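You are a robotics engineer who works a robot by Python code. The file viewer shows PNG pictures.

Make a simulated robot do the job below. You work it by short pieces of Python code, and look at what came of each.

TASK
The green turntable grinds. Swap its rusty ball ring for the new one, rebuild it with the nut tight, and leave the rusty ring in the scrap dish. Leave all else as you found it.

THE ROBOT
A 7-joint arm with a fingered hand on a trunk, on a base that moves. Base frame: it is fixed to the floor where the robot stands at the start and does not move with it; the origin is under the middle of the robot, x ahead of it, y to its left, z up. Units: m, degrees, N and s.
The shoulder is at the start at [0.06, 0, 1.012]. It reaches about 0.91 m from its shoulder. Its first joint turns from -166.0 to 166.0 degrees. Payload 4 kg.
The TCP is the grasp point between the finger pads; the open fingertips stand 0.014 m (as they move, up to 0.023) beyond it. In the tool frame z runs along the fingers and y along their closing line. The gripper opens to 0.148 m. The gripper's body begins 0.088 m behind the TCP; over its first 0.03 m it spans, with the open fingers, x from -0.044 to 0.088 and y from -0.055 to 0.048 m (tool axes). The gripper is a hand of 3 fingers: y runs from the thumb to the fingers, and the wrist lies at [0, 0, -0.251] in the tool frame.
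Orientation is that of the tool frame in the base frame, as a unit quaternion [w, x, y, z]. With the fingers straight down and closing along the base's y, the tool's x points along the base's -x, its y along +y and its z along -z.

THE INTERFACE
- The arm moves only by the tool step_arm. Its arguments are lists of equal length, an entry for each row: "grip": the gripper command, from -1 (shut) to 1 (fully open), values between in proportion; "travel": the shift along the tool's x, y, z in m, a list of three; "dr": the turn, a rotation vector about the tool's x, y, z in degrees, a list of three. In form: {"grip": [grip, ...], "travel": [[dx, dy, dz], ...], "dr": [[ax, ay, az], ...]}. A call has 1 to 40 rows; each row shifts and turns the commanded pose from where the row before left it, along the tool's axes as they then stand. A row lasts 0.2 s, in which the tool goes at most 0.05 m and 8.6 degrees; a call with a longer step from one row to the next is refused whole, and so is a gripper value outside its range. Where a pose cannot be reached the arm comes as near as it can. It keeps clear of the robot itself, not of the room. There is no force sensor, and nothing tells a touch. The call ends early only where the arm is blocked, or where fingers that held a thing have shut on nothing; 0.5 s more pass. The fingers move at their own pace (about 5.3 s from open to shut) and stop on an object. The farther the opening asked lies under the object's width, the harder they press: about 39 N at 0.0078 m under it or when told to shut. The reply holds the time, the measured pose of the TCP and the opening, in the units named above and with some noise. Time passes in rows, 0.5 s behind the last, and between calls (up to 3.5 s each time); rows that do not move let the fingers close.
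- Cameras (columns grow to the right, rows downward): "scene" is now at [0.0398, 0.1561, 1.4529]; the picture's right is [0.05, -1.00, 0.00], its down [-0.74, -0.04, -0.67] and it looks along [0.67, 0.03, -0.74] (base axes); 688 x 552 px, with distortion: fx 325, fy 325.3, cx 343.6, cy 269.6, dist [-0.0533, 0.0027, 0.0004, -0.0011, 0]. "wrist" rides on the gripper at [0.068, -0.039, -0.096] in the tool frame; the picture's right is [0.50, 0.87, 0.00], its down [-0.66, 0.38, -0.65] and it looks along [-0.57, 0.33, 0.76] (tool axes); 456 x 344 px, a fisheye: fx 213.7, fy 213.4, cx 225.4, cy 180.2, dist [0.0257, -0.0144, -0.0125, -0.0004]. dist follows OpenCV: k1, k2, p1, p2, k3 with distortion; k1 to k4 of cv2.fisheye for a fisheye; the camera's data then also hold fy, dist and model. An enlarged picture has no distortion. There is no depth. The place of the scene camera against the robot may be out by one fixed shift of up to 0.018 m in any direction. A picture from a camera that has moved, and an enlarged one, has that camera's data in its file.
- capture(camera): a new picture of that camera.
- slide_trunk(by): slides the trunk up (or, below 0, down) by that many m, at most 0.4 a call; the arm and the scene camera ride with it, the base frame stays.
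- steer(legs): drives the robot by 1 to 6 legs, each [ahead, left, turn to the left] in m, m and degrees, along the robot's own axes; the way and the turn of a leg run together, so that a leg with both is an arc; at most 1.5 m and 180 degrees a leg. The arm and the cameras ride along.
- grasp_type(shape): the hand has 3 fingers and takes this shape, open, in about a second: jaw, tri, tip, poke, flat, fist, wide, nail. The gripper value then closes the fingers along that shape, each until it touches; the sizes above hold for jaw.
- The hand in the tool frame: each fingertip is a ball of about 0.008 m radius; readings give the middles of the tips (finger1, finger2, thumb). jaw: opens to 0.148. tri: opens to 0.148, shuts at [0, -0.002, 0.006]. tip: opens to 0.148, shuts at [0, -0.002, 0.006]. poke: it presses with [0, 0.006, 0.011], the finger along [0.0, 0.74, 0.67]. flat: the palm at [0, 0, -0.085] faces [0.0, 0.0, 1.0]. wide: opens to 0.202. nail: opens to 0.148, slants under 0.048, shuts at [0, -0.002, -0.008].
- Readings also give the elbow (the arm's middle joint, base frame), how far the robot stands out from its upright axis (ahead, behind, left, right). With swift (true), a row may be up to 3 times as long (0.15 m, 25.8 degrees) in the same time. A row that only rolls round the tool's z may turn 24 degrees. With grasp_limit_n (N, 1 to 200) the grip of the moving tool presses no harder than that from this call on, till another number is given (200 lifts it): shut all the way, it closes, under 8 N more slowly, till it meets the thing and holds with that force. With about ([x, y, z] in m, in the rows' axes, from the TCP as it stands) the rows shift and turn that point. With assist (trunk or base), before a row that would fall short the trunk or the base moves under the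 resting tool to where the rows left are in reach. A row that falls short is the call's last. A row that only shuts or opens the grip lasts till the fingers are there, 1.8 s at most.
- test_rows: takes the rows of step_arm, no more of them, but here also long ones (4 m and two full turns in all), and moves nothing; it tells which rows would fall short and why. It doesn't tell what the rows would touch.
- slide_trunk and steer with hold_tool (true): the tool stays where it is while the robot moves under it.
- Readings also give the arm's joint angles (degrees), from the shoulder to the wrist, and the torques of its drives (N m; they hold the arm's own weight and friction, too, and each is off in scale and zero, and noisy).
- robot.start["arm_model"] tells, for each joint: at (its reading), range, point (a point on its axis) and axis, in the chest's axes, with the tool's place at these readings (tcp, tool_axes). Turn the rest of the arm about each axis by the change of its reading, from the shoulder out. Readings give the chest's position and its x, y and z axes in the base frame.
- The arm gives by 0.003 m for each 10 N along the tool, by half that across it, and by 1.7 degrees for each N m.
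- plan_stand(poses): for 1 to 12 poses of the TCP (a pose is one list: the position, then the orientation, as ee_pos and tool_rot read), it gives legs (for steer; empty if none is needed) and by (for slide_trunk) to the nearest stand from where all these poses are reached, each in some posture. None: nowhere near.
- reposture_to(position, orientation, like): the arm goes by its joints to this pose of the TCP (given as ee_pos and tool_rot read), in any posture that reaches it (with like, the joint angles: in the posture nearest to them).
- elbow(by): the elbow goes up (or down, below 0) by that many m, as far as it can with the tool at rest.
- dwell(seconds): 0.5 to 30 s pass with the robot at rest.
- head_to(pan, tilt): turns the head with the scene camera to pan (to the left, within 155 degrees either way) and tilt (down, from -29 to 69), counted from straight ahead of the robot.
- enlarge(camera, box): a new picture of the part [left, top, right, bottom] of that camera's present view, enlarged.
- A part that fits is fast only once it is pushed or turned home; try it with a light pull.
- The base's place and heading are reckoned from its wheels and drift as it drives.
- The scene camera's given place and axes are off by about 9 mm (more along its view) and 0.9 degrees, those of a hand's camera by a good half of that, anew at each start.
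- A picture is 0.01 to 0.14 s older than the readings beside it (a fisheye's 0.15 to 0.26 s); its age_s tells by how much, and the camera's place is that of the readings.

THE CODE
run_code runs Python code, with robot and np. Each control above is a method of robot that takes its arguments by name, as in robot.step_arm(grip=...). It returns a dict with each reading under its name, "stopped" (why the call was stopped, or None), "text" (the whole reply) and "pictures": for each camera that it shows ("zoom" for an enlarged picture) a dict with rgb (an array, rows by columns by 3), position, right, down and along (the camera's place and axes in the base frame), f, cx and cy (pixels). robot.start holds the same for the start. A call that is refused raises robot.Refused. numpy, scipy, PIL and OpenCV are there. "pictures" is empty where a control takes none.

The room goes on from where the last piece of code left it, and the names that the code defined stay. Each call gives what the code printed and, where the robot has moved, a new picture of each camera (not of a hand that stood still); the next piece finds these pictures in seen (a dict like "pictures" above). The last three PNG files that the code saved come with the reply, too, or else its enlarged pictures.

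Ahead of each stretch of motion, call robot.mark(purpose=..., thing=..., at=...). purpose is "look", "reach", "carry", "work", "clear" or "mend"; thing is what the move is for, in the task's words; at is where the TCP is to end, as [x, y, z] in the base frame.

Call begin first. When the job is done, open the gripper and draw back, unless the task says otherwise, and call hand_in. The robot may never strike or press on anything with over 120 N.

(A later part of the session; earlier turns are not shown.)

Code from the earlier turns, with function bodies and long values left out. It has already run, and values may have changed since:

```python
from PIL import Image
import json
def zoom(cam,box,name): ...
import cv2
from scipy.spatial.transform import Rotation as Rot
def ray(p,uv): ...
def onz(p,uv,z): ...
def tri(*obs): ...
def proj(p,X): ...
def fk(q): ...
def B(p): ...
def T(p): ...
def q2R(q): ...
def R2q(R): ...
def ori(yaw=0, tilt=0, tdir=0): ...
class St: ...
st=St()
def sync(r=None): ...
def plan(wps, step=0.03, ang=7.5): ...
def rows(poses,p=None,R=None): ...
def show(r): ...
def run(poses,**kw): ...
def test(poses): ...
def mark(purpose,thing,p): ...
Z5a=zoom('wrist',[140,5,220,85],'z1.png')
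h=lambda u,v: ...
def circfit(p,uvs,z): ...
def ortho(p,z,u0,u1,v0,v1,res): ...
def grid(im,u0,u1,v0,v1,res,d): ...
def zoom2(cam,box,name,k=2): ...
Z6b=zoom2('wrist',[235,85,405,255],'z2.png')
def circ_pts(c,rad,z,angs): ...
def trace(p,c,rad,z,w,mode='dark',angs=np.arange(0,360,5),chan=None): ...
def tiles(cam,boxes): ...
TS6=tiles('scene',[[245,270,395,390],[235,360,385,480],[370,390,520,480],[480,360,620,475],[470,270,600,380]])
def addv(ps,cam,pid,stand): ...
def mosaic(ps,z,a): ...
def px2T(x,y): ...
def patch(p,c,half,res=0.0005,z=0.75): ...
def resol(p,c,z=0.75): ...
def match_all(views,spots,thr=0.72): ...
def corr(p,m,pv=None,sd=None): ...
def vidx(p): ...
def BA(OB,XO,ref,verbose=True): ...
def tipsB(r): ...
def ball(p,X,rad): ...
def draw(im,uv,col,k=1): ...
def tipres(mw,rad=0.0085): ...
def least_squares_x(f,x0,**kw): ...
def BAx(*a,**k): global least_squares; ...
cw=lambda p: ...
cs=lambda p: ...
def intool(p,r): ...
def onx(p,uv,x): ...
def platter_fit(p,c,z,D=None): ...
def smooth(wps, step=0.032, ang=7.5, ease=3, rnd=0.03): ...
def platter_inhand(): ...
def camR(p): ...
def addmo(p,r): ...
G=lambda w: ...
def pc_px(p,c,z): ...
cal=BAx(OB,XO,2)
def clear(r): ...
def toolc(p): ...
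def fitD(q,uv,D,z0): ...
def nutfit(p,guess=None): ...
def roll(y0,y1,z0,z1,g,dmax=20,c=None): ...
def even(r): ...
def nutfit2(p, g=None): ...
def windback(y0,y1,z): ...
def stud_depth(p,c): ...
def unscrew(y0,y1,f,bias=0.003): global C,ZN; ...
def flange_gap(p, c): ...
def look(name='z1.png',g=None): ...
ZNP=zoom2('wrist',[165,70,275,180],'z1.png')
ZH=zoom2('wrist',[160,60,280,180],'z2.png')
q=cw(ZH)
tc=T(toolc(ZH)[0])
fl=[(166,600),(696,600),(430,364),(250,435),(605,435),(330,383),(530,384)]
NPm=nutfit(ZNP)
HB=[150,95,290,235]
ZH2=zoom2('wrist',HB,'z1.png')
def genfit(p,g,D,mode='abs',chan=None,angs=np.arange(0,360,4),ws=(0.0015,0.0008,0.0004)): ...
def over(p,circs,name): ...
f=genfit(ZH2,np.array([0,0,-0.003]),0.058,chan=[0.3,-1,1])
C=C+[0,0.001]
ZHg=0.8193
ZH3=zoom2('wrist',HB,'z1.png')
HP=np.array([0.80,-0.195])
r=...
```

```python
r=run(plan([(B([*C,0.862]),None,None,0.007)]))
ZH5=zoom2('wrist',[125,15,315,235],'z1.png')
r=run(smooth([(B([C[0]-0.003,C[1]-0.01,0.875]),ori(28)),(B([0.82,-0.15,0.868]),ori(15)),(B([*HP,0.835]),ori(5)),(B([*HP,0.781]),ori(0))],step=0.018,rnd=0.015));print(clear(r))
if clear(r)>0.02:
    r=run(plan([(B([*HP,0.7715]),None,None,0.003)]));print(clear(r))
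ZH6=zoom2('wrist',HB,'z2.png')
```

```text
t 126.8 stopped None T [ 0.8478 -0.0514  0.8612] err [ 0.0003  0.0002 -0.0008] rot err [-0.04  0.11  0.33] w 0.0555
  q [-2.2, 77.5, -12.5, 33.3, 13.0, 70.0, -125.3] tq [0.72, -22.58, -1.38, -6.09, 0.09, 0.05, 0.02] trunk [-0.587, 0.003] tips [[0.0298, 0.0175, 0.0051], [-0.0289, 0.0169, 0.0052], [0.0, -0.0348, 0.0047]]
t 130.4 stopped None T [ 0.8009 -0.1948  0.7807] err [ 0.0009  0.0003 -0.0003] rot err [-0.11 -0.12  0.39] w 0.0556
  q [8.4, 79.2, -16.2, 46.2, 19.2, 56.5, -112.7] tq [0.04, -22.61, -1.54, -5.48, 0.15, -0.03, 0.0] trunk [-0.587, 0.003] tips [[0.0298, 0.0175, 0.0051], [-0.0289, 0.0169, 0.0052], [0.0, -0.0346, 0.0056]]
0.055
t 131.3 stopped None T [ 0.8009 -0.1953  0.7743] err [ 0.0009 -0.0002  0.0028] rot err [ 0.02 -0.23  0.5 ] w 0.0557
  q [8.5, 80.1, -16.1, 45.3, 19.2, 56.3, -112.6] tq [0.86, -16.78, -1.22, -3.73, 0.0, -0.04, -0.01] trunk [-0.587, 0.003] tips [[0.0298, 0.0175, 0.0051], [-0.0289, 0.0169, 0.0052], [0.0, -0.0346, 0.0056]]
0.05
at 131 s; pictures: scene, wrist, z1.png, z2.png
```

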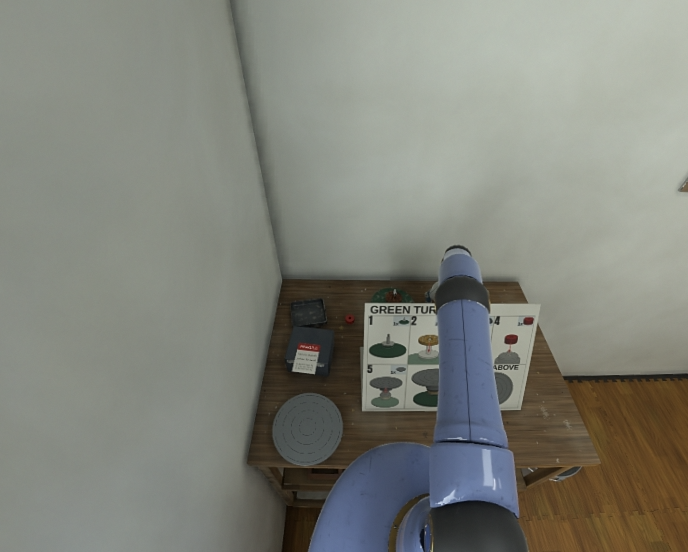

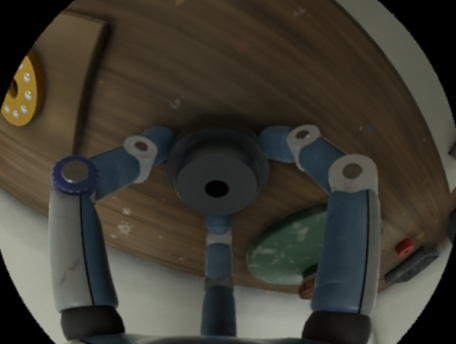

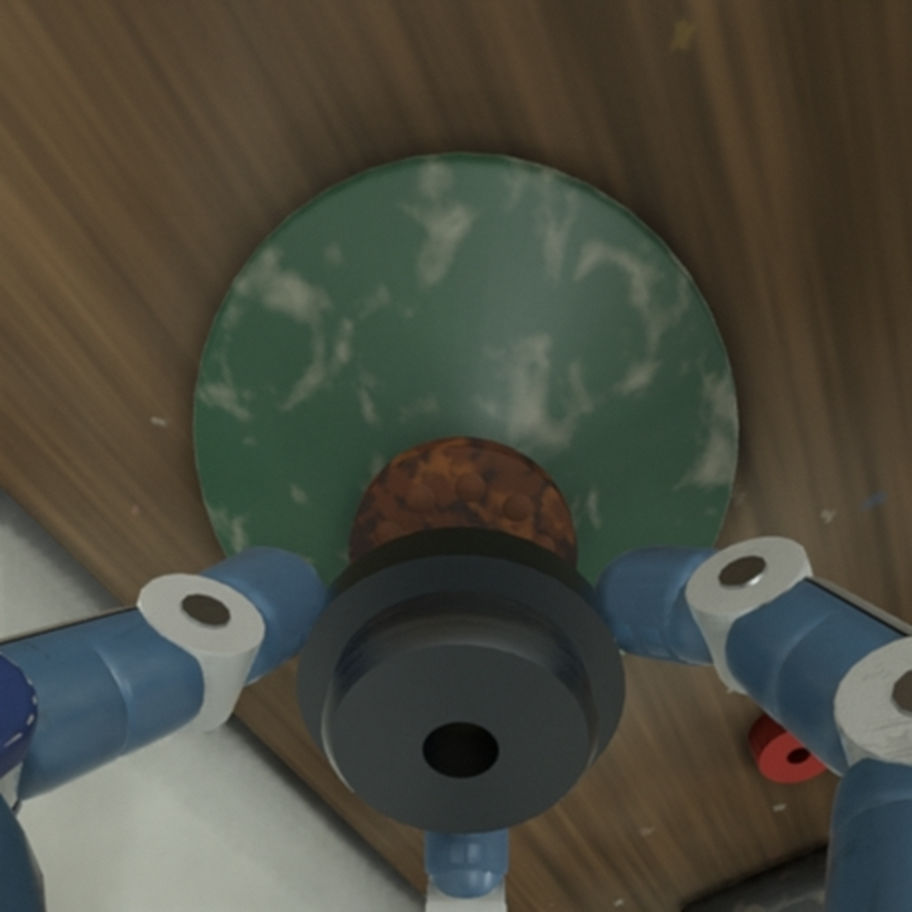

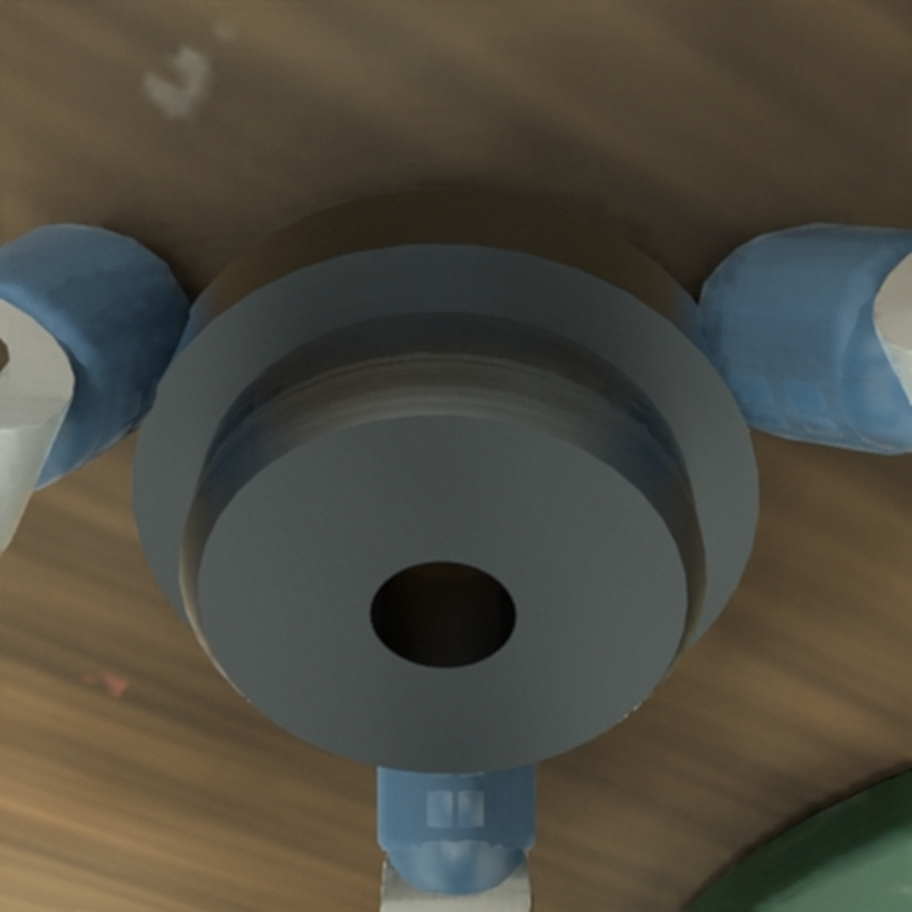

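```python
ZRs=zoom2('scene',[368,272,422,315],'z3.png',1)
mark('clear','hub',B([*HP,0.81]))
r=run([(B([*HP,0.774]),st.R,st.g),(B([*HP,0.774]),st.R,G(0.070))]+plan([(B([*HP,0.815]),None,G(0.070),0.012)]))
ZHP=zoom2('wrist',[150,50,290,190],'z1.png');ZNR=zoom2('wrist',[10,20,120,130],None)
mark('reach','rusty ball ring',B([*C,0.808]))
r=run(smooth([(B([HP[0]+0.004,HP[1]+0.01,0.85]),ori(5),G(0.070)),(B([0.83,-0.10,0.872]),ori(20)),(B([*C,0.868]),ori(30)),(B([*C,0.845]),ori(30))],step=0.022,rnd=0.015));print(clear(r))
ZR=zoom2('wrist',[155,60,285,190],'z2.png');print(T(toolc(ZR)[0]))
```

```text
t 133.7 stopped None T [ 0.8006 -0.1949  0.8144] err [ 0.0006  0.0002 -0.0006] rot err [-0.1  -0.24  0.5 ] w 0.0707
  q [8.1, 74.5, -16.0, 49.6, 18.3, 57.6, -112.8] tq [0.31, -21.14, -2.01, -5.58, 0.07, 0.07, 0.04] trunk [-0.587, 0.003] tips [[0.0378, 0.0212, 0.0058], [-0.038, 0.0216, 0.0065], [0.0001, -0.0431, 0.006]]
t 136.8 stopped None T [ 0.8483 -0.0516  0.8447] err [ 0.0008 -0.     -0.0003] rot err [-0.04  0.11  0.07] w 0.0705
  q [-2.2, 79.7, -12.6, 31.9, 13.2, 69.3, -124.9] tq [0.25, -22.1, -1.0, -5.99, 0.15, 0.05, -0.05] trunk [-0.587, 0.003] tips [[0.0378, 0.0212, 0.0058], [-0.038, 0.0216, 0.0065], [0.0001, -0.0431, 0.006]]
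0.098
[ 0.8479 -0.0518  0.8433]
at 137 s; pictures: scene, wrist, z3.png, z1.png, z2.png
```

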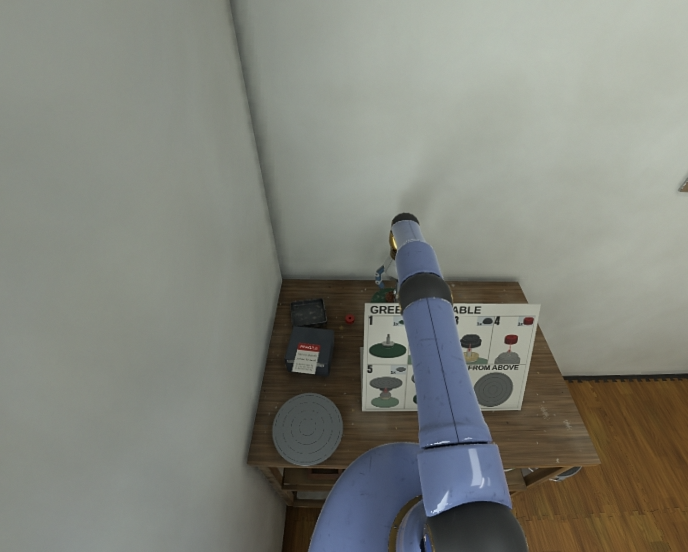

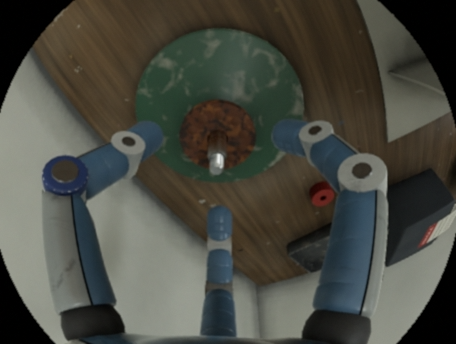

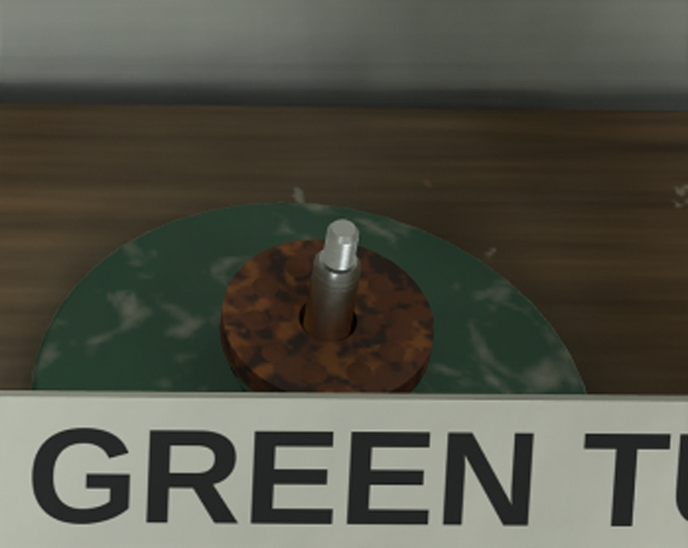

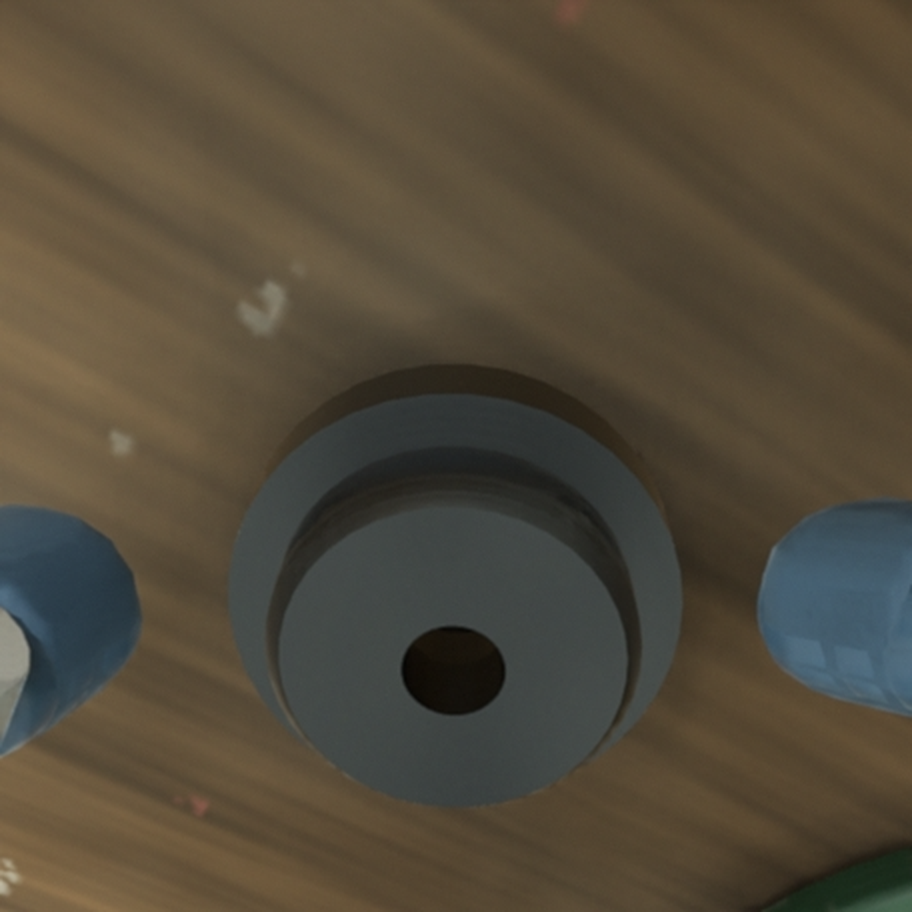

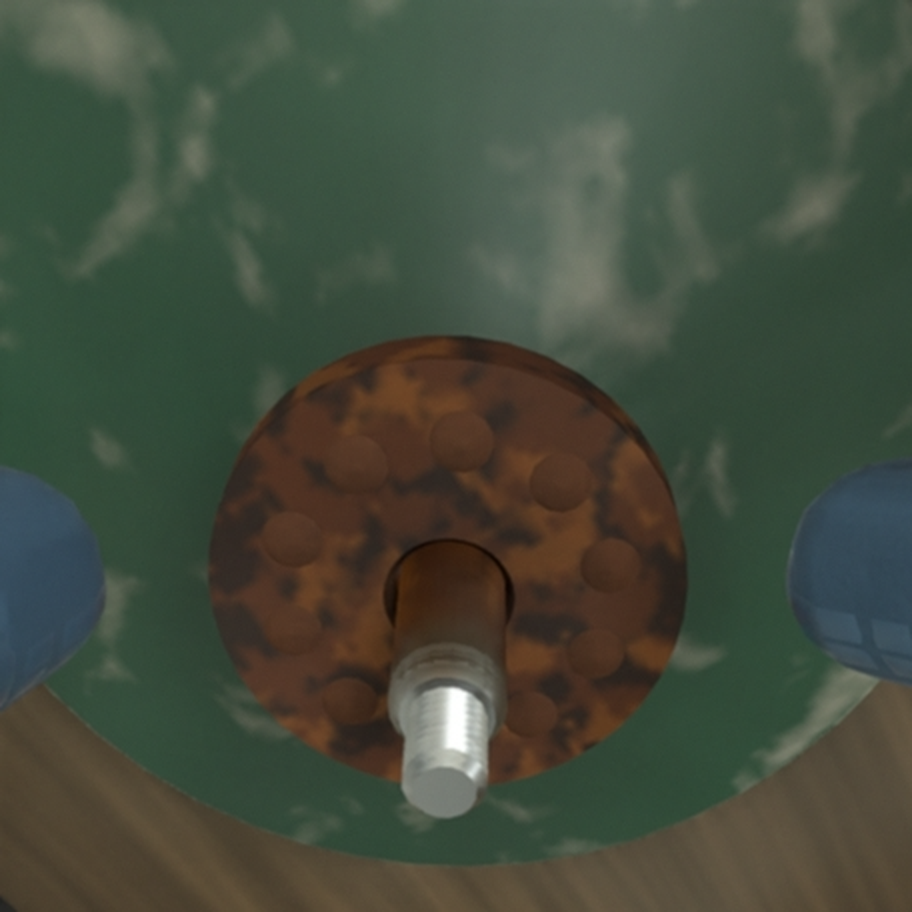

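```python
q=cw(ZR)
for nm,pts,zs in (('stud',[(411,792),(477,792),(444,765),(444,818)],(0.840,0.842)),('hole',[(384,595),(514,595),(449,538),(402,556),(497,557)],(0.803,0.806)),('top',[(208,575),(688,575),(448,357),(290,735),(610,735),(385,778)],(0.803,0.806)),('bot',[(448,335),(330,361),(570,363),(275,403),(625,408)],(0.794,0.797))):
    for z in zs: print(nm,z,circfit(q,[h(*u) for u in pts],z))
print('hub',genfit(ZHP,np.array([0,0,-0.043]),0.0575,chan=[-1,0,1]))
qd=cw(Z6b)
print('dish',[T(onz(qd,h(*uv),0.781)) for uv in ((120,595),(295,503),(373,615),(212,687))])
qs=cs(TS6[0]);Image.fromarray(TS6[0]['rgb']).save('z1.png')
ZD=zoom2('scene',[280,285,360,345],'z1.png',1)
Image.fromarray(ZNR['rgb']).resize((912,912)).save('z2.png')
print('new ring',circfit(corr(Z5a,cal['mw'],cal['pv']['w5'],cal['sd'][1]),[h(405,550),h(616,580),h(497,437),h(525,694)],0.777))
```

```text
stud 0.84 (array([ 0.8482, -0.0516]), np.float64(0.0062), 3e-05)
stud 0.842 (array([ 0.8474, -0.0529]), np.float64(0.0061), 2e-05)
hole 0.803 (array([ 0.8488, -0.0514]), np.float64(0.015), 4e-05)
hole 0.806 (array([ 0.8478, -0.0528]), np.float64(0.0146), 4e-05)
top 0.803 (array([ 0.8489, -0.0514]), np.float64(0.0552), 0.00016)
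top 0.806 (array([ 0.848 , -0.0528]), np.float64(0.0539), 0.00016)
bot 0.794 (array([ 0.8494, -0.0502]), np.float64(0.0562), 0.00013)
bot 0.797 (array([ 0.8485, -0.0516]), np.float64(0.0551), 0.00012)
hub (array([ 0.8016, -0.1961,  0.7727]), array([ 0.0006, -0.    , -0.0406]), 0.051)
dish [array([0.8651, 0.1831, 0.781 ]), array([0.7717, 0.1666, 0.781 ]), array([0.7552, 0.2651, 0.781 ]), array([0.8483, 0.2821, 0.781 ])]
new ring (array([ 0.803 , -0.3373]), np.float64(0.0545), 0.0)
at 137 s; pictures: z1.png, z2.png
```

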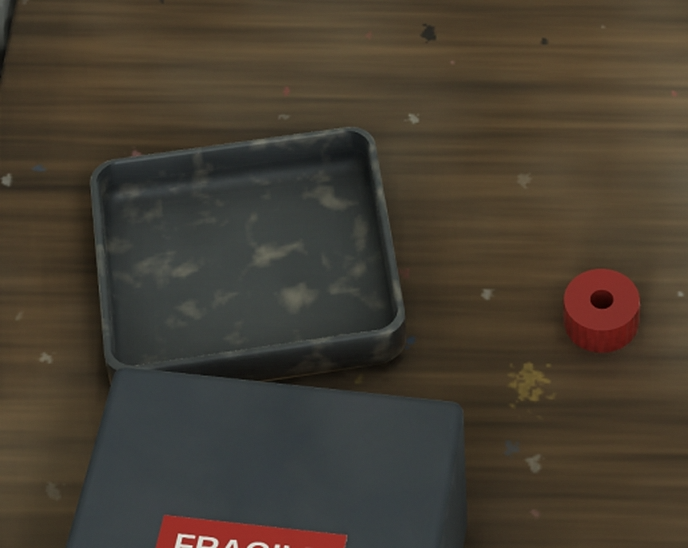

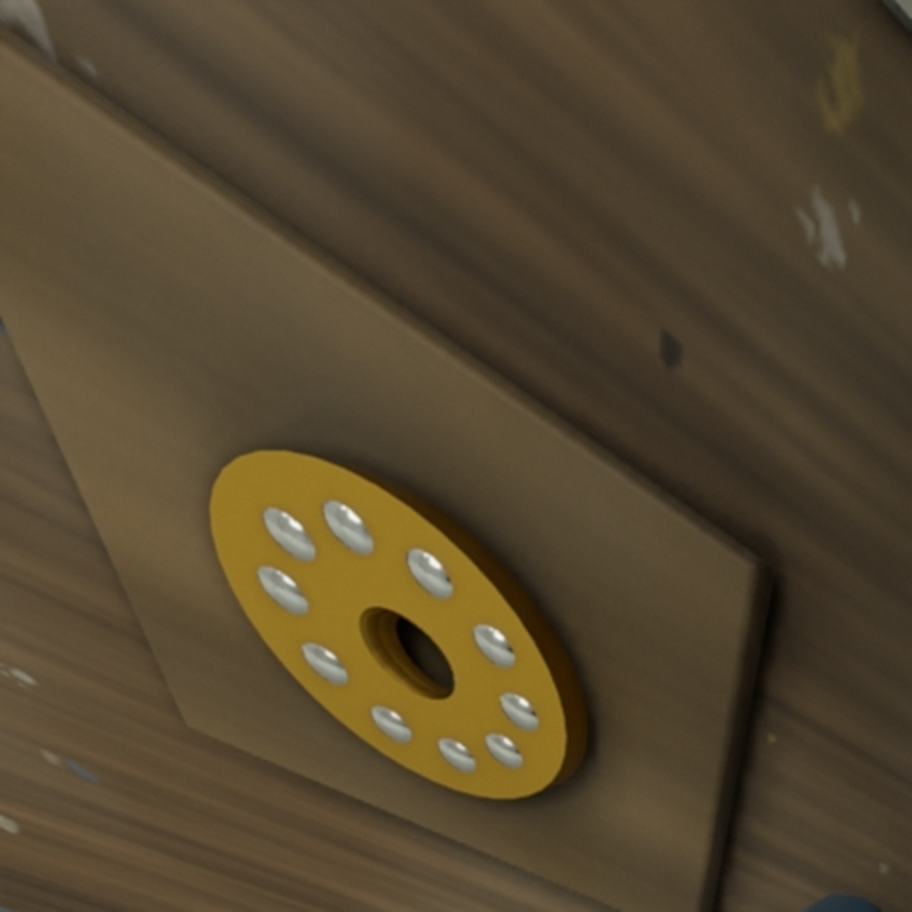

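```python
C=np.array([0.848,-0.0513]);ZRg=0.8078
P=smooth([(B([*C,ZRg]),ori(30),G(0.066))],step=0.012,ease=2);test(P)
r=run(P);print(clear(r))
ZR2=zoom2('wrist',HB,'z1.png');f=genfit(ZR2,np.array([0,0,-0.003]),0.055,chan=[1,-1,0]);print(f)
over(ZR2,[(f[0],0.055,(255,255,0)),(f[0],0.015,(255,255,0))],'z1.png')
```

```text
every row is in reach
fingertips at the last pose, as now bent (base frame): [[0.805, 0.063, 0.801], [0.863, 0.11, 0.801], [0.873, 0.036, 0.801]]
t 138.4 stopped None T [ 0.8482 -0.0504  0.8066] err [ 0.      0.0009 -0.0012] rot err [-0.15  0.07  0.07] w 0.0665
  q [-1.6, 85.5, -12.2, 26.6, 12.9, 68.7, -124.2] tq [-0.06, -21.91, -0.93, -6.04, 0.12, 0.01, 0.03] trunk [-0.587, 0.003] tips [[0.035, 0.0197, 0.0066], [-0.0361, 0.0207, 0.0054], [-0.0002, -0.0413, 0.0058]]
0.064
(array([ 0.8481, -0.051 ,  0.803 ]), array([ 0.0008,  0.0007, -0.0027]), 0.045)
at 138 s; pictures: scene, wrist, z1.png
```

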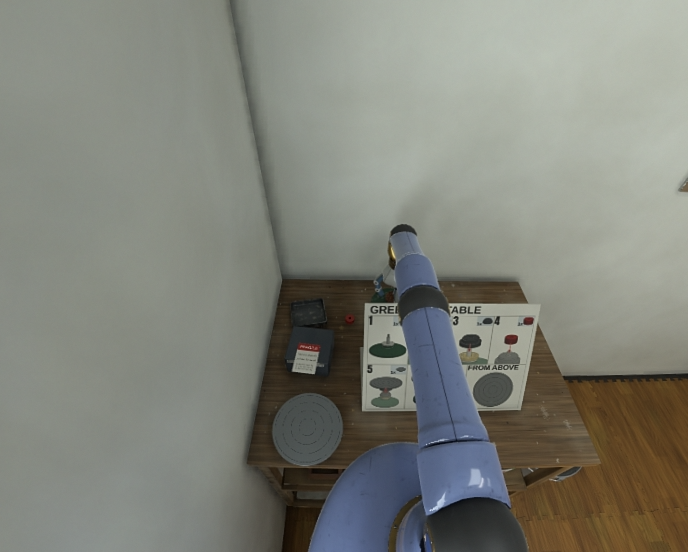

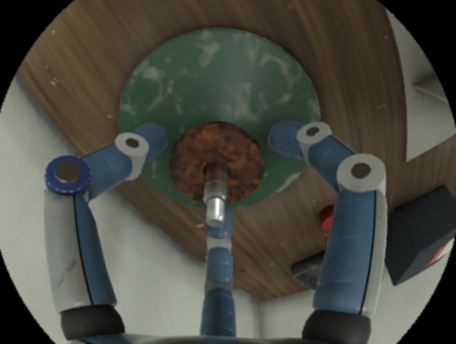

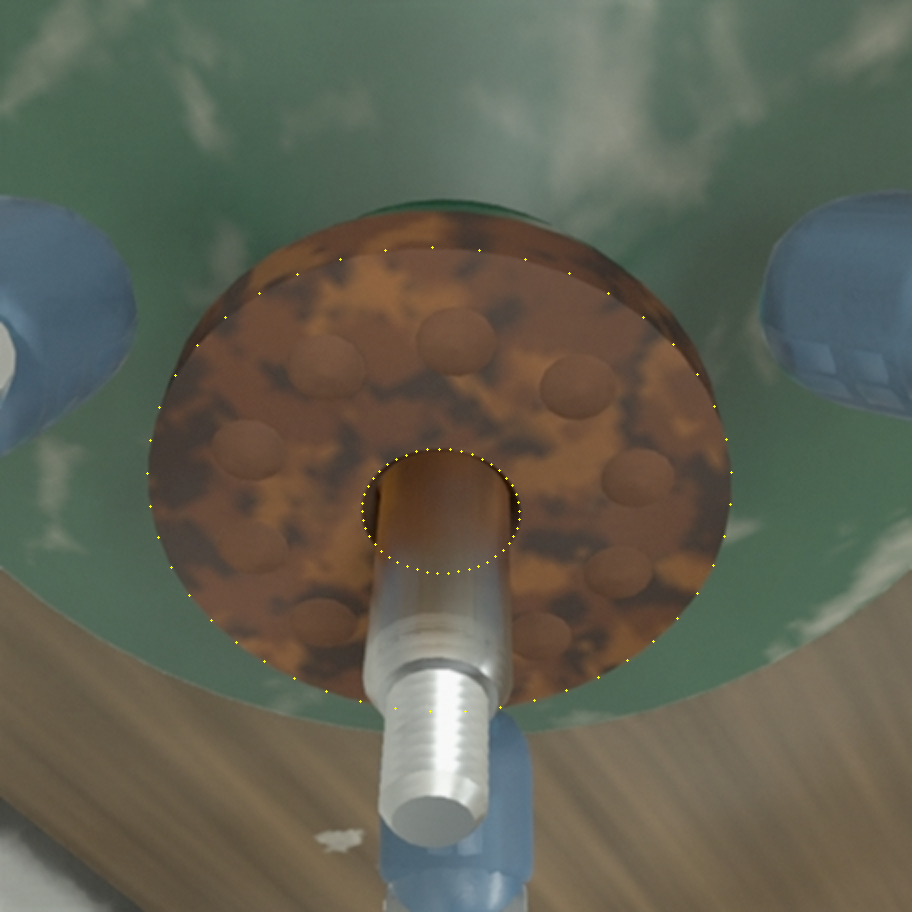

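```python
C=C+[0.0004,0.0003]
r=run([(B([*C,ZRg-0.0003]),st.R,G(0.051))],grasp_limit_n=7)
DP=np.array([0.802,0.2225]);mark('carry','rusty ball ring',B([*DP,0.778]))
if even(r):
    r=run(plan([(B([*C,0.822]),None,None,0.005)]))
    ZR3=zoom2('wrist',HB,'z1.png');f=genfit(ZR3,np.array([0,0,-0.003]),0.055,chan=[1,-1,0]);print(f)
    if abs(f[1][2]+0.003)<0.002 and r['grip_width']>0.05:
        r=run(plan([(B([*C,0.860]),None,None,0.008)]))
        ZR4=zoom2('wrist',[125,15,315,235],'z2.png');print(genfit(ZR4,np.array([0,0,-0.003]),0.055,chan=[1,-1,0]))
P=smooth([(B([C[0]-0.002,C[1]+0.01,0.874]),ori(27)),(B([0.822,0.13,0.872]),ori(0,1.5,20)),(B([*DP,0.85]),ori(-20,2.2,23)),(B([*DP,0.808]),ori(-20,2.2,23))],step=0.022,rnd=0.015)
test(P+[(B([*DP,0.776]),ori(-20,2.2,23),st.g)])
```

```text
t 139.4 stopped None T [ 0.8483 -0.05    0.8063] err [-0.0002  0.001  -0.0012] rot err [-0.15  0.07  0.07] w 0.0528
  q [-1.6, 85.5, -12.2, 26.6, 12.9, 68.6, -124.2] tq [0.32, -22.2, -1.21, -6.36, 0.11, 0.1, 0.0] trunk [-0.587, 0.003] tips [[0.0282, 0.017, 0.0047], [-0.0276, 0.0151, 0.0051], [-0.0007, -0.0344, 0.0056]]
t 140.5 stopped None T [ 0.8489 -0.0507  0.8205] err [ 0.0005  0.0004 -0.0015] rot err [-0.15  0.07  0.07] w 0.0526
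  q [-1.8, 83.3, -12.1, 28.5, 12.8, 68.9, -124.4] tq [0.09, -22.66, -1.15, -6.39, 0.19, 0.03, 0.06] trunk [-0.587, 0.003] tips [[0.0278, 0.0174, 0.0061], [-0.0276, 0.0151, 0.0051], [-0.0007, -0.0344, 0.0056]]
(array([ 0.8483, -0.0492,  0.8177]), array([ 0.0002,  0.0012, -0.0013]), 0.063)
t 142.0 stopped None T [ 0.8484 -0.051   0.8588] err [-0.     -0.     -0.0012] rot err [-0.11 -0.04  0.07] w 0.0513
  q [-2.0, 78.2, -11.9, 32.3, 12.3, 70.3, -124.7] tq [0.36, -22.26, -1.18, -6.17, 0.08, 0.09, -0.07] trunk [-0.587, 0.003] tips [[0.0291, 0.0172, 0.0048], [-0.0276, 0.0151, 0.0051], [-0.0002, -0.0335, 0.0061]]
(array([ 0.8506, -0.0509,  0.8576]), array([-0.0003, -0.0001, -0.0007]), 0.147)
every row is in reach
fingertips at the last pose, as now bent (base frame): [[0.737, 0.356, 0.769], [0.791, 0.343, 0.771], [0.755, 0.3, 0.768]]
at 142 s; pictures: scene, wrist, z1.png, z2.png
```

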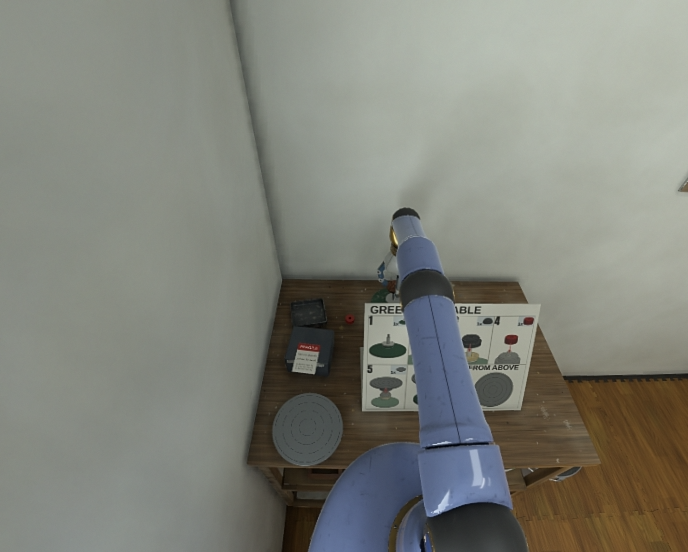

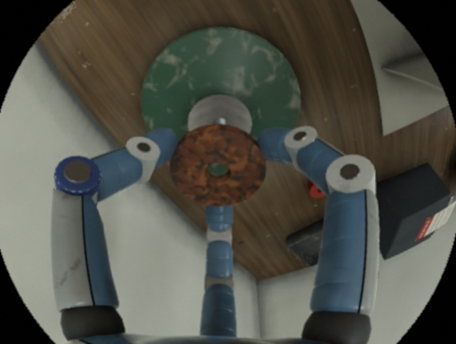

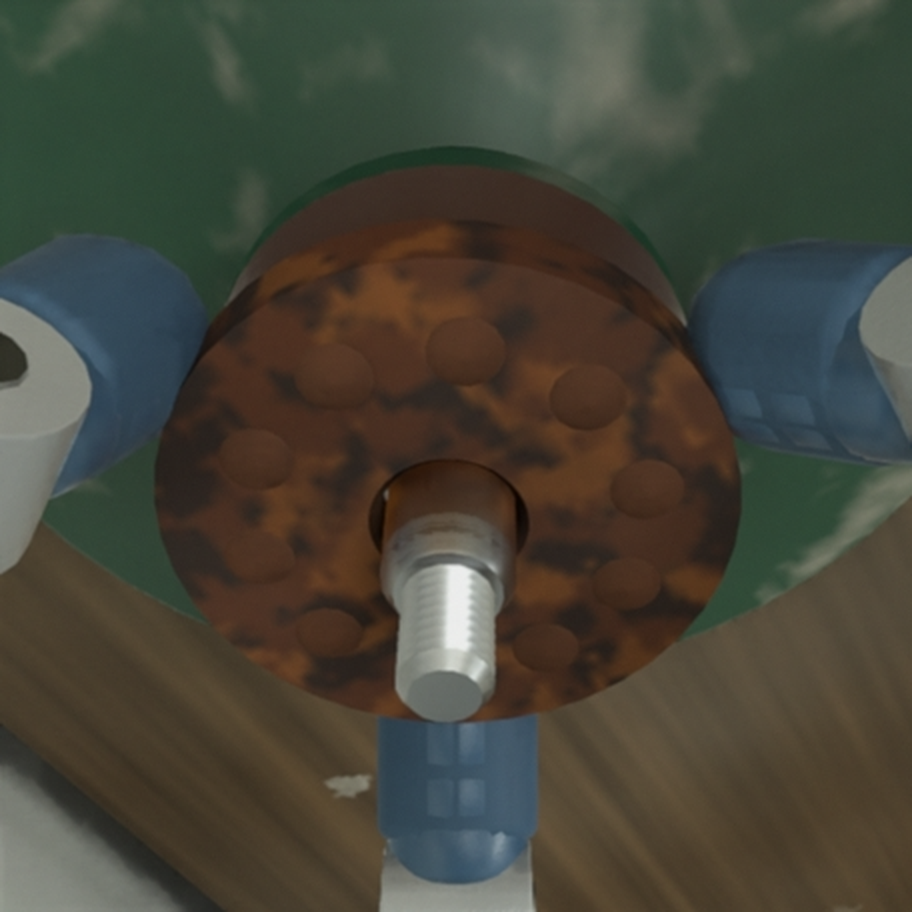

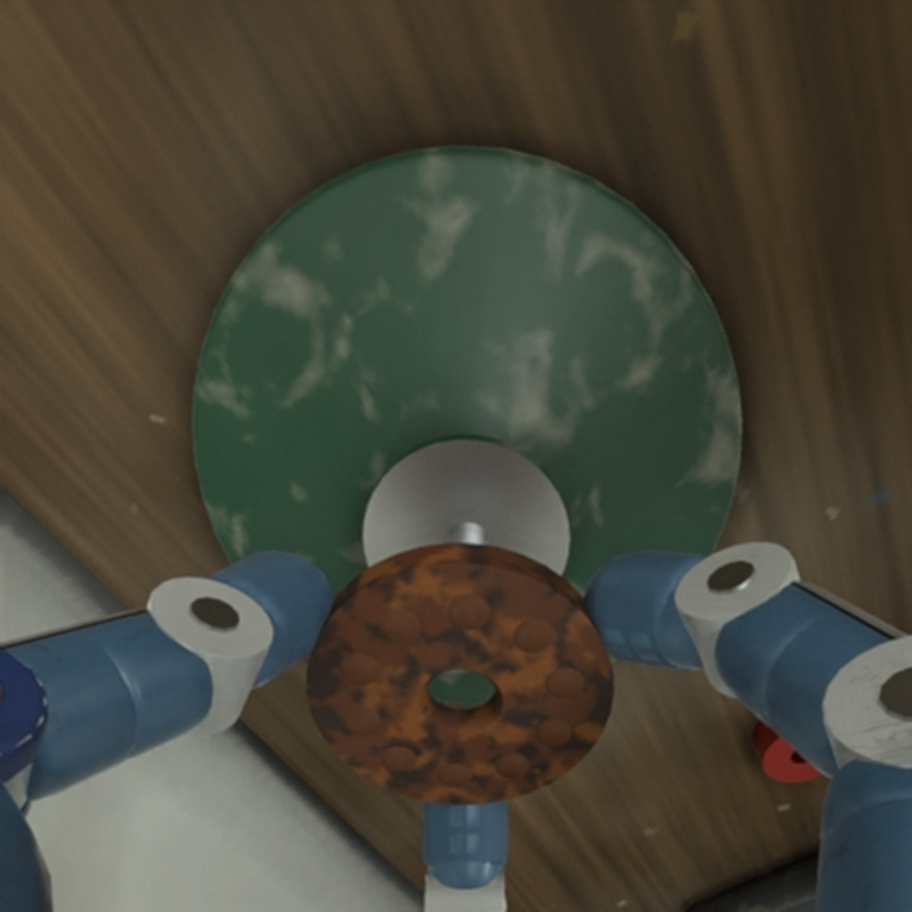

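```python
REF_R=(ZR4,T(st.p).copy())
r=run([(p_,R_,G(0.0475)) for p_,R_,g_ in P]);print(clear(r))
ZD1=zoom2('wrist',[125,45,315,235],'z1.png')
ad=(0.73,0.89,0.14,0.31,0.00025)
im=grid(ortho(cw(ZD1),0.781,*ad),*ad,0.02)
for X in T(tipsB(r)): cv2.circle(im,(int((0.31-X[1])/0.00025),int((0.89-X[0])/0.00025)),int(0.0085/0.00025),(255,0,0),1)
Image.fromarray((255*(im/255.)**0.6).astype(np.uint8)).save('z2.png')
ZD2=zoom2('scene',[265,255,385,350],'z3.png',1)
```

```text
t 146.0 stopped None T [0.801  0.2221 0.8064] err [-0.0009 -0.0006 -0.0016] rot err [0.18 0.13 0.2 ] w 0.0511
  q [-28.1, 83.6, -18.6, 31.6, 20.8, 64.3, -52.9] tq [0.21, -23.14, -1.45, -5.66, 0.19, -0.01, -0.04] trunk [-0.587, 0.003] tips [[0.0289, 0.0173, 0.0053], [-0.0256, 0.0155, 0.0042], [-0.0002, -0.0335, 0.0061]]
0.105
at 146 s; pictures: scene, wrist, z1.png, z2.png, z3.png
```

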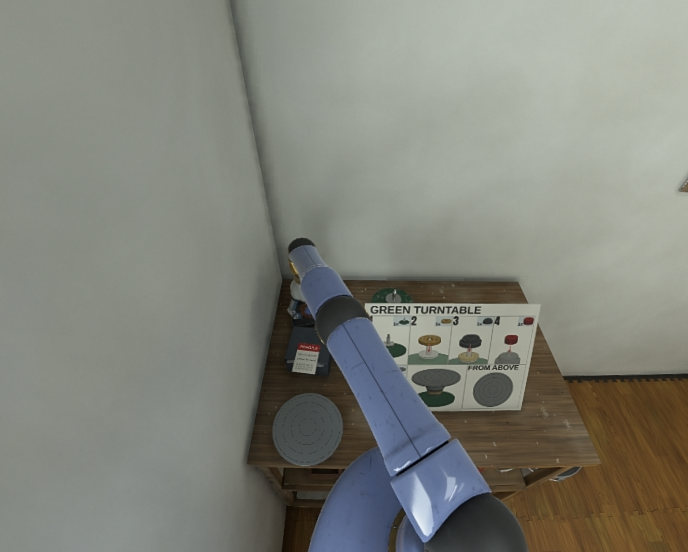

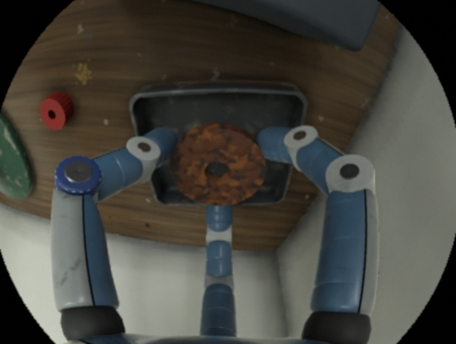

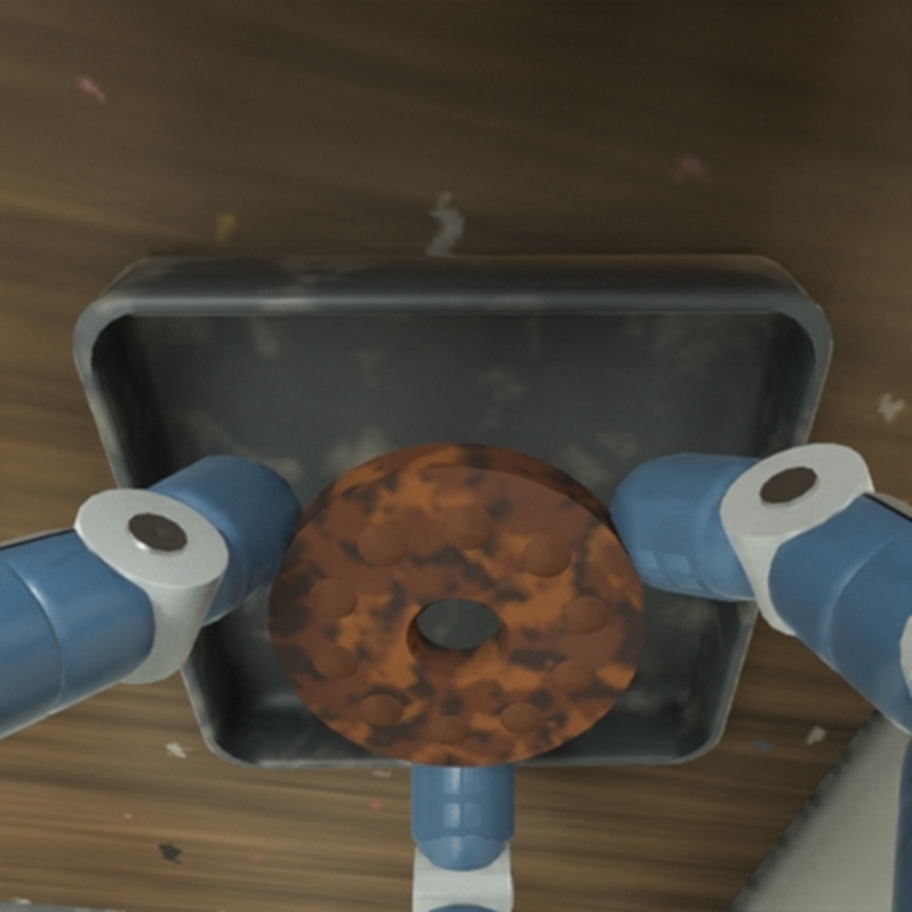

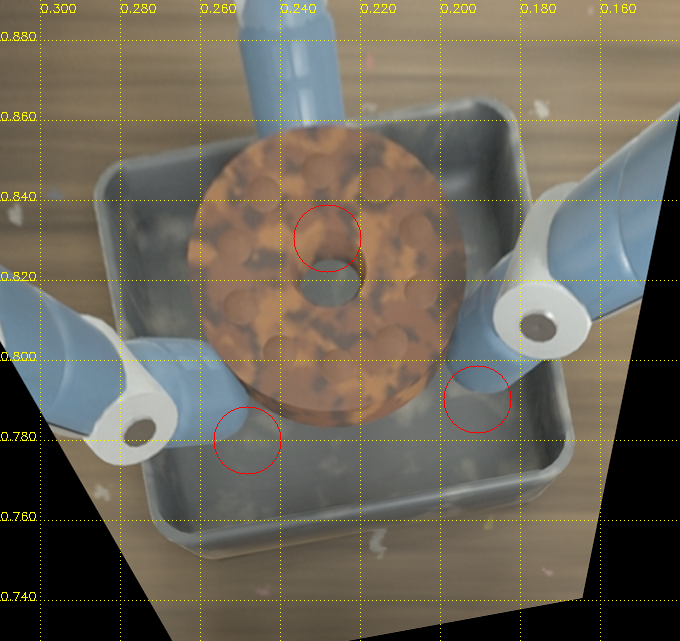

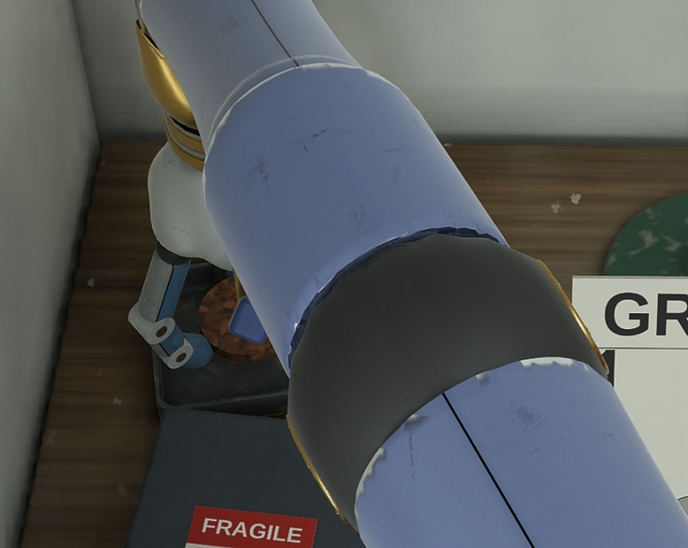

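```python
DP=DP+[0.0005,0.004];RD=ori(-20,2.6,23)
P=smooth([(B([*DP,0.80]),RD),(B([*DP,0.7785]),RD)],step=0.009,ease=2,rnd=0.004);test(P)
r=run(P)
mark('clear','rusty ball ring',B([*DP,0.83]))
r=run([(st.p,st.R,G(0.061))]+smooth([(B([*DP,0.83]),RD,G(0.061))],step=0.016,ease=2))
ZD3=zoom2('wrist',[125,30,315,220],'z1.png')
print(r['robot x, y, heading'],T(r['chest position']),r['chest axes'],r['stands out'])
```

```text
every row is in reach
fingertips at the last pose, as now bent (base frame): [[0.737, 0.36, 0.771], [0.79, 0.347, 0.774], [0.755, 0.304, 0.77]]
t 147.4 stopped None T [0.8022 0.2267 0.7805] err [-0.0004  0.0002  0.002 ] rot err [0.03 0.01 0.19] w 0.0511
  q [-27.5, 88.9, -18.5, 25.3, 20.4, 64.5, -51.3] tq [0.53, -19.39, -0.82, -4.69, 0.17, 0.08, -0.02] trunk [-0.587, 0.003] tips [[0.0287, 0.0156, 0.0059], [-0.0256, 0.0155, 0.0042], [-0.0002, -0.0335, 0.0061]]
t 150.1 stopped None T [0.8013 0.2265 0.8288] err [-0.0012 -0.0002 -0.0012] rot err [ 0.14 -0.12  0.2 ] w 0.0606
  q [-28.7, 80.5, -18.1, 34.0, 19.8, 64.5, -52.6] tq [0.1, -21.74, -1.38, -6.05, 0.2, 0.1, -0.02] trunk [-0.587, 0.003] tips [[0.0326, 0.0206, 0.0057], [-0.0329, 0.0201, 0.0056], [0.0003, -0.0384, 0.0057]]
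[0.1412, -0.0185, 8.5] [ 0.135  -0.0369  1.1527] [[0.9901, 0.1406, -0.0002], [-0.1406, 0.9901, -0.0001], [0.0002, 0.0002, 1.0]] [0.738, 0.331, 0.329, 0.287]
at 150 s; pictures: scene, wrist, z1.png
```

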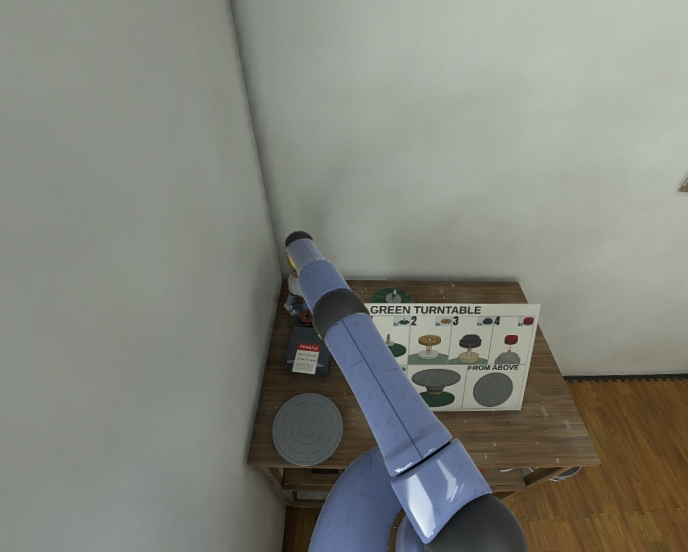

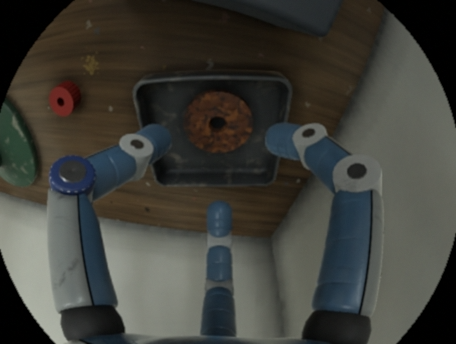

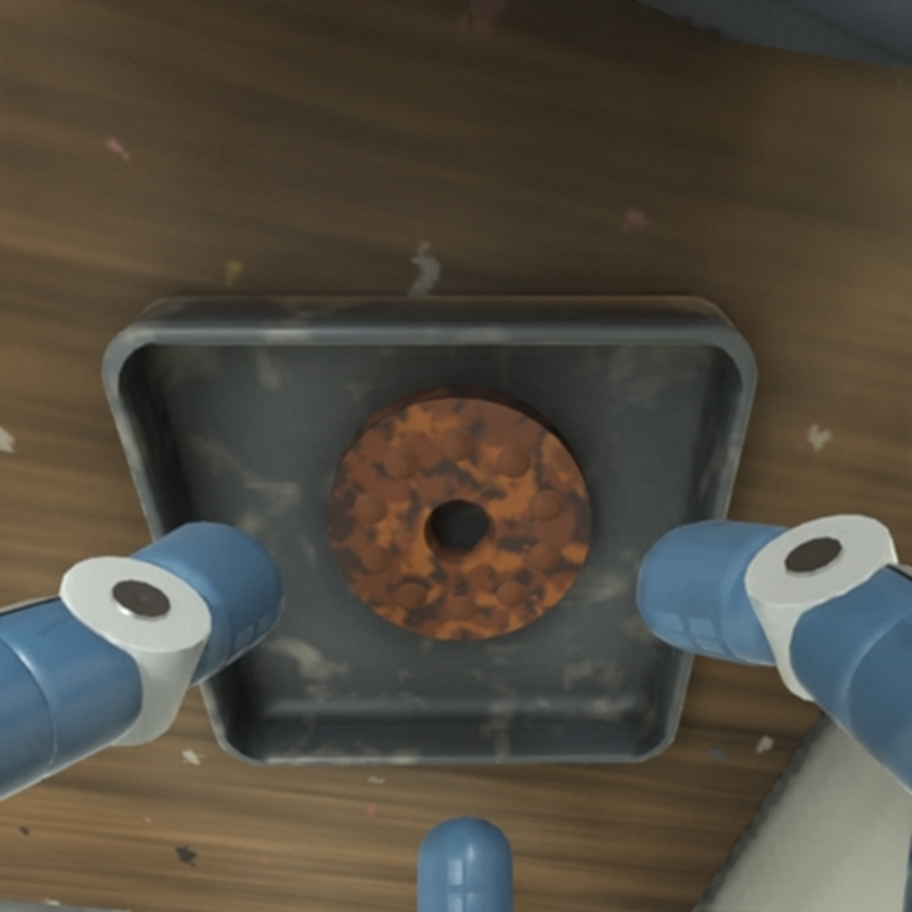

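```python
uv=np.array([h(*u) for u in [(209,510),(275,450),(400,505),(520,640),(568,740),(505,799),(380,735),(260,635)]])
NR,e=fitD(cw(ZNR),uv,0.055,0.777);print(NR,e)
mark('reach','new ball ring',B([*NR[:2],NR[2]+0.006]))
P=smooth([(B([DP[0]-0.003,DP[1]-0.01,0.87]),ori(-20,1.5,23),G(0.068)),(B([0.80,0.12,0.885]),ori(-15)),(B([0.805,-0.12,0.885]),ori(0)),(B([NR[0]-0.003,NR[1]+0.072,0.84]),ori(10))],step=0.032,rnd=0.03)
test(P);r=run(P);print(clear(r))
r=robot.steer(legs=[[0.0,-0.072,0.0]]);print(r['stopped'],r['robot x, y, heading'],T(r['chest position']),r['stands out'],r['chest axes']);st.r=r
def cmdpose():
    # the commanded pose, from where test_rows puts the fingertips for far-off rows
    import re
    tips=np.array(st.r['fingertips']);A=[];Bv=[]
    for d in ([0,0,0],[1.5,0,0],[-1.5,0,0],[0,1.5,0],[0,-1.5,0],[0,0,-1.5],[0.0004,0.0004,0.0004]):
        t=robot.test_rows(grip=[st.g],travel=[d],dr=[[0,0,0]])['text']
        X=np.array(json.loads(re.search(r'\(base frame\): (\[\[.*\]\])',t).group(1)));A+=list(tips+d);Bv+=list(X)
    A=np.array(A);Bv=np.array(Bv);R,_=Rot.align_vectors(Bv-Bv.mean(0),A-A.mean(0));return Bv.mean(0)-R.apply(A.mean(0)),R
p_,R_=cmdpose();print(T(p_),(R_*ori(10).inv()).as_rotvec(degrees=True),T(r['ee_pos']),(q2R(r['tool_rot'])*ori(10).inv()).as_rotvec(degrees=True))
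ZN1=zoom2('wrist',[150,40,290,180],'z1.png');t_,Rc=toolc(ZN1);print(T(t_),(Rc*ori(10).inv()).as_rotvec(degrees=True))
```

```text
[ 0.8059 -0.3406  0.777 ] 0.356
every row is in reach
fingertips at the last pose, as now bent (base frame): [[0.796, -0.144, 0.833], [0.859, -0.124, 0.833], [0.846, -0.188, 0.834]]
t 154.6 stopped None T [ 0.8034 -0.2681  0.8386] err [ 0.0004  0.0006 -0.0014] rot err [0.11 0.02 0.09] w 0.0679
  q [17.3, 79.6, -12.9, 33.4, 13.9, 68.0, -125.1] tq [0.34, -22.26, -1.36, -5.86, 0.07, 0.02, 0.01] trunk [-0.587, 0.003] tips [[0.0353, 0.0211, 0.0064], [-0.0362, 0.0208, 0.0059], [-0.0006, -0.0423, 0.0061]]
0.084
None [0.1496, -0.0902, 7.7] [ 0.1369 -0.1092  1.153 ] [0.731, 0.331, 0.33, 0.309] [[0.99, 0.1411, -0.0001], [-0.1411, 0.99, -0.0006], [0.0001, 0.0006, 1.0]]
[ 0.8031 -0.3407  0.8391] [ 0.1343 -0.0359  0.1185] [ 0.8036 -0.3406  0.8384] [ 0.1312 -0.0952  0.0896]
[ 0.8052 -0.3401  0.8389] [0.0072 0.0026 0.088 ]
at 156 s; pictures: scene, wrist, z1.png
```

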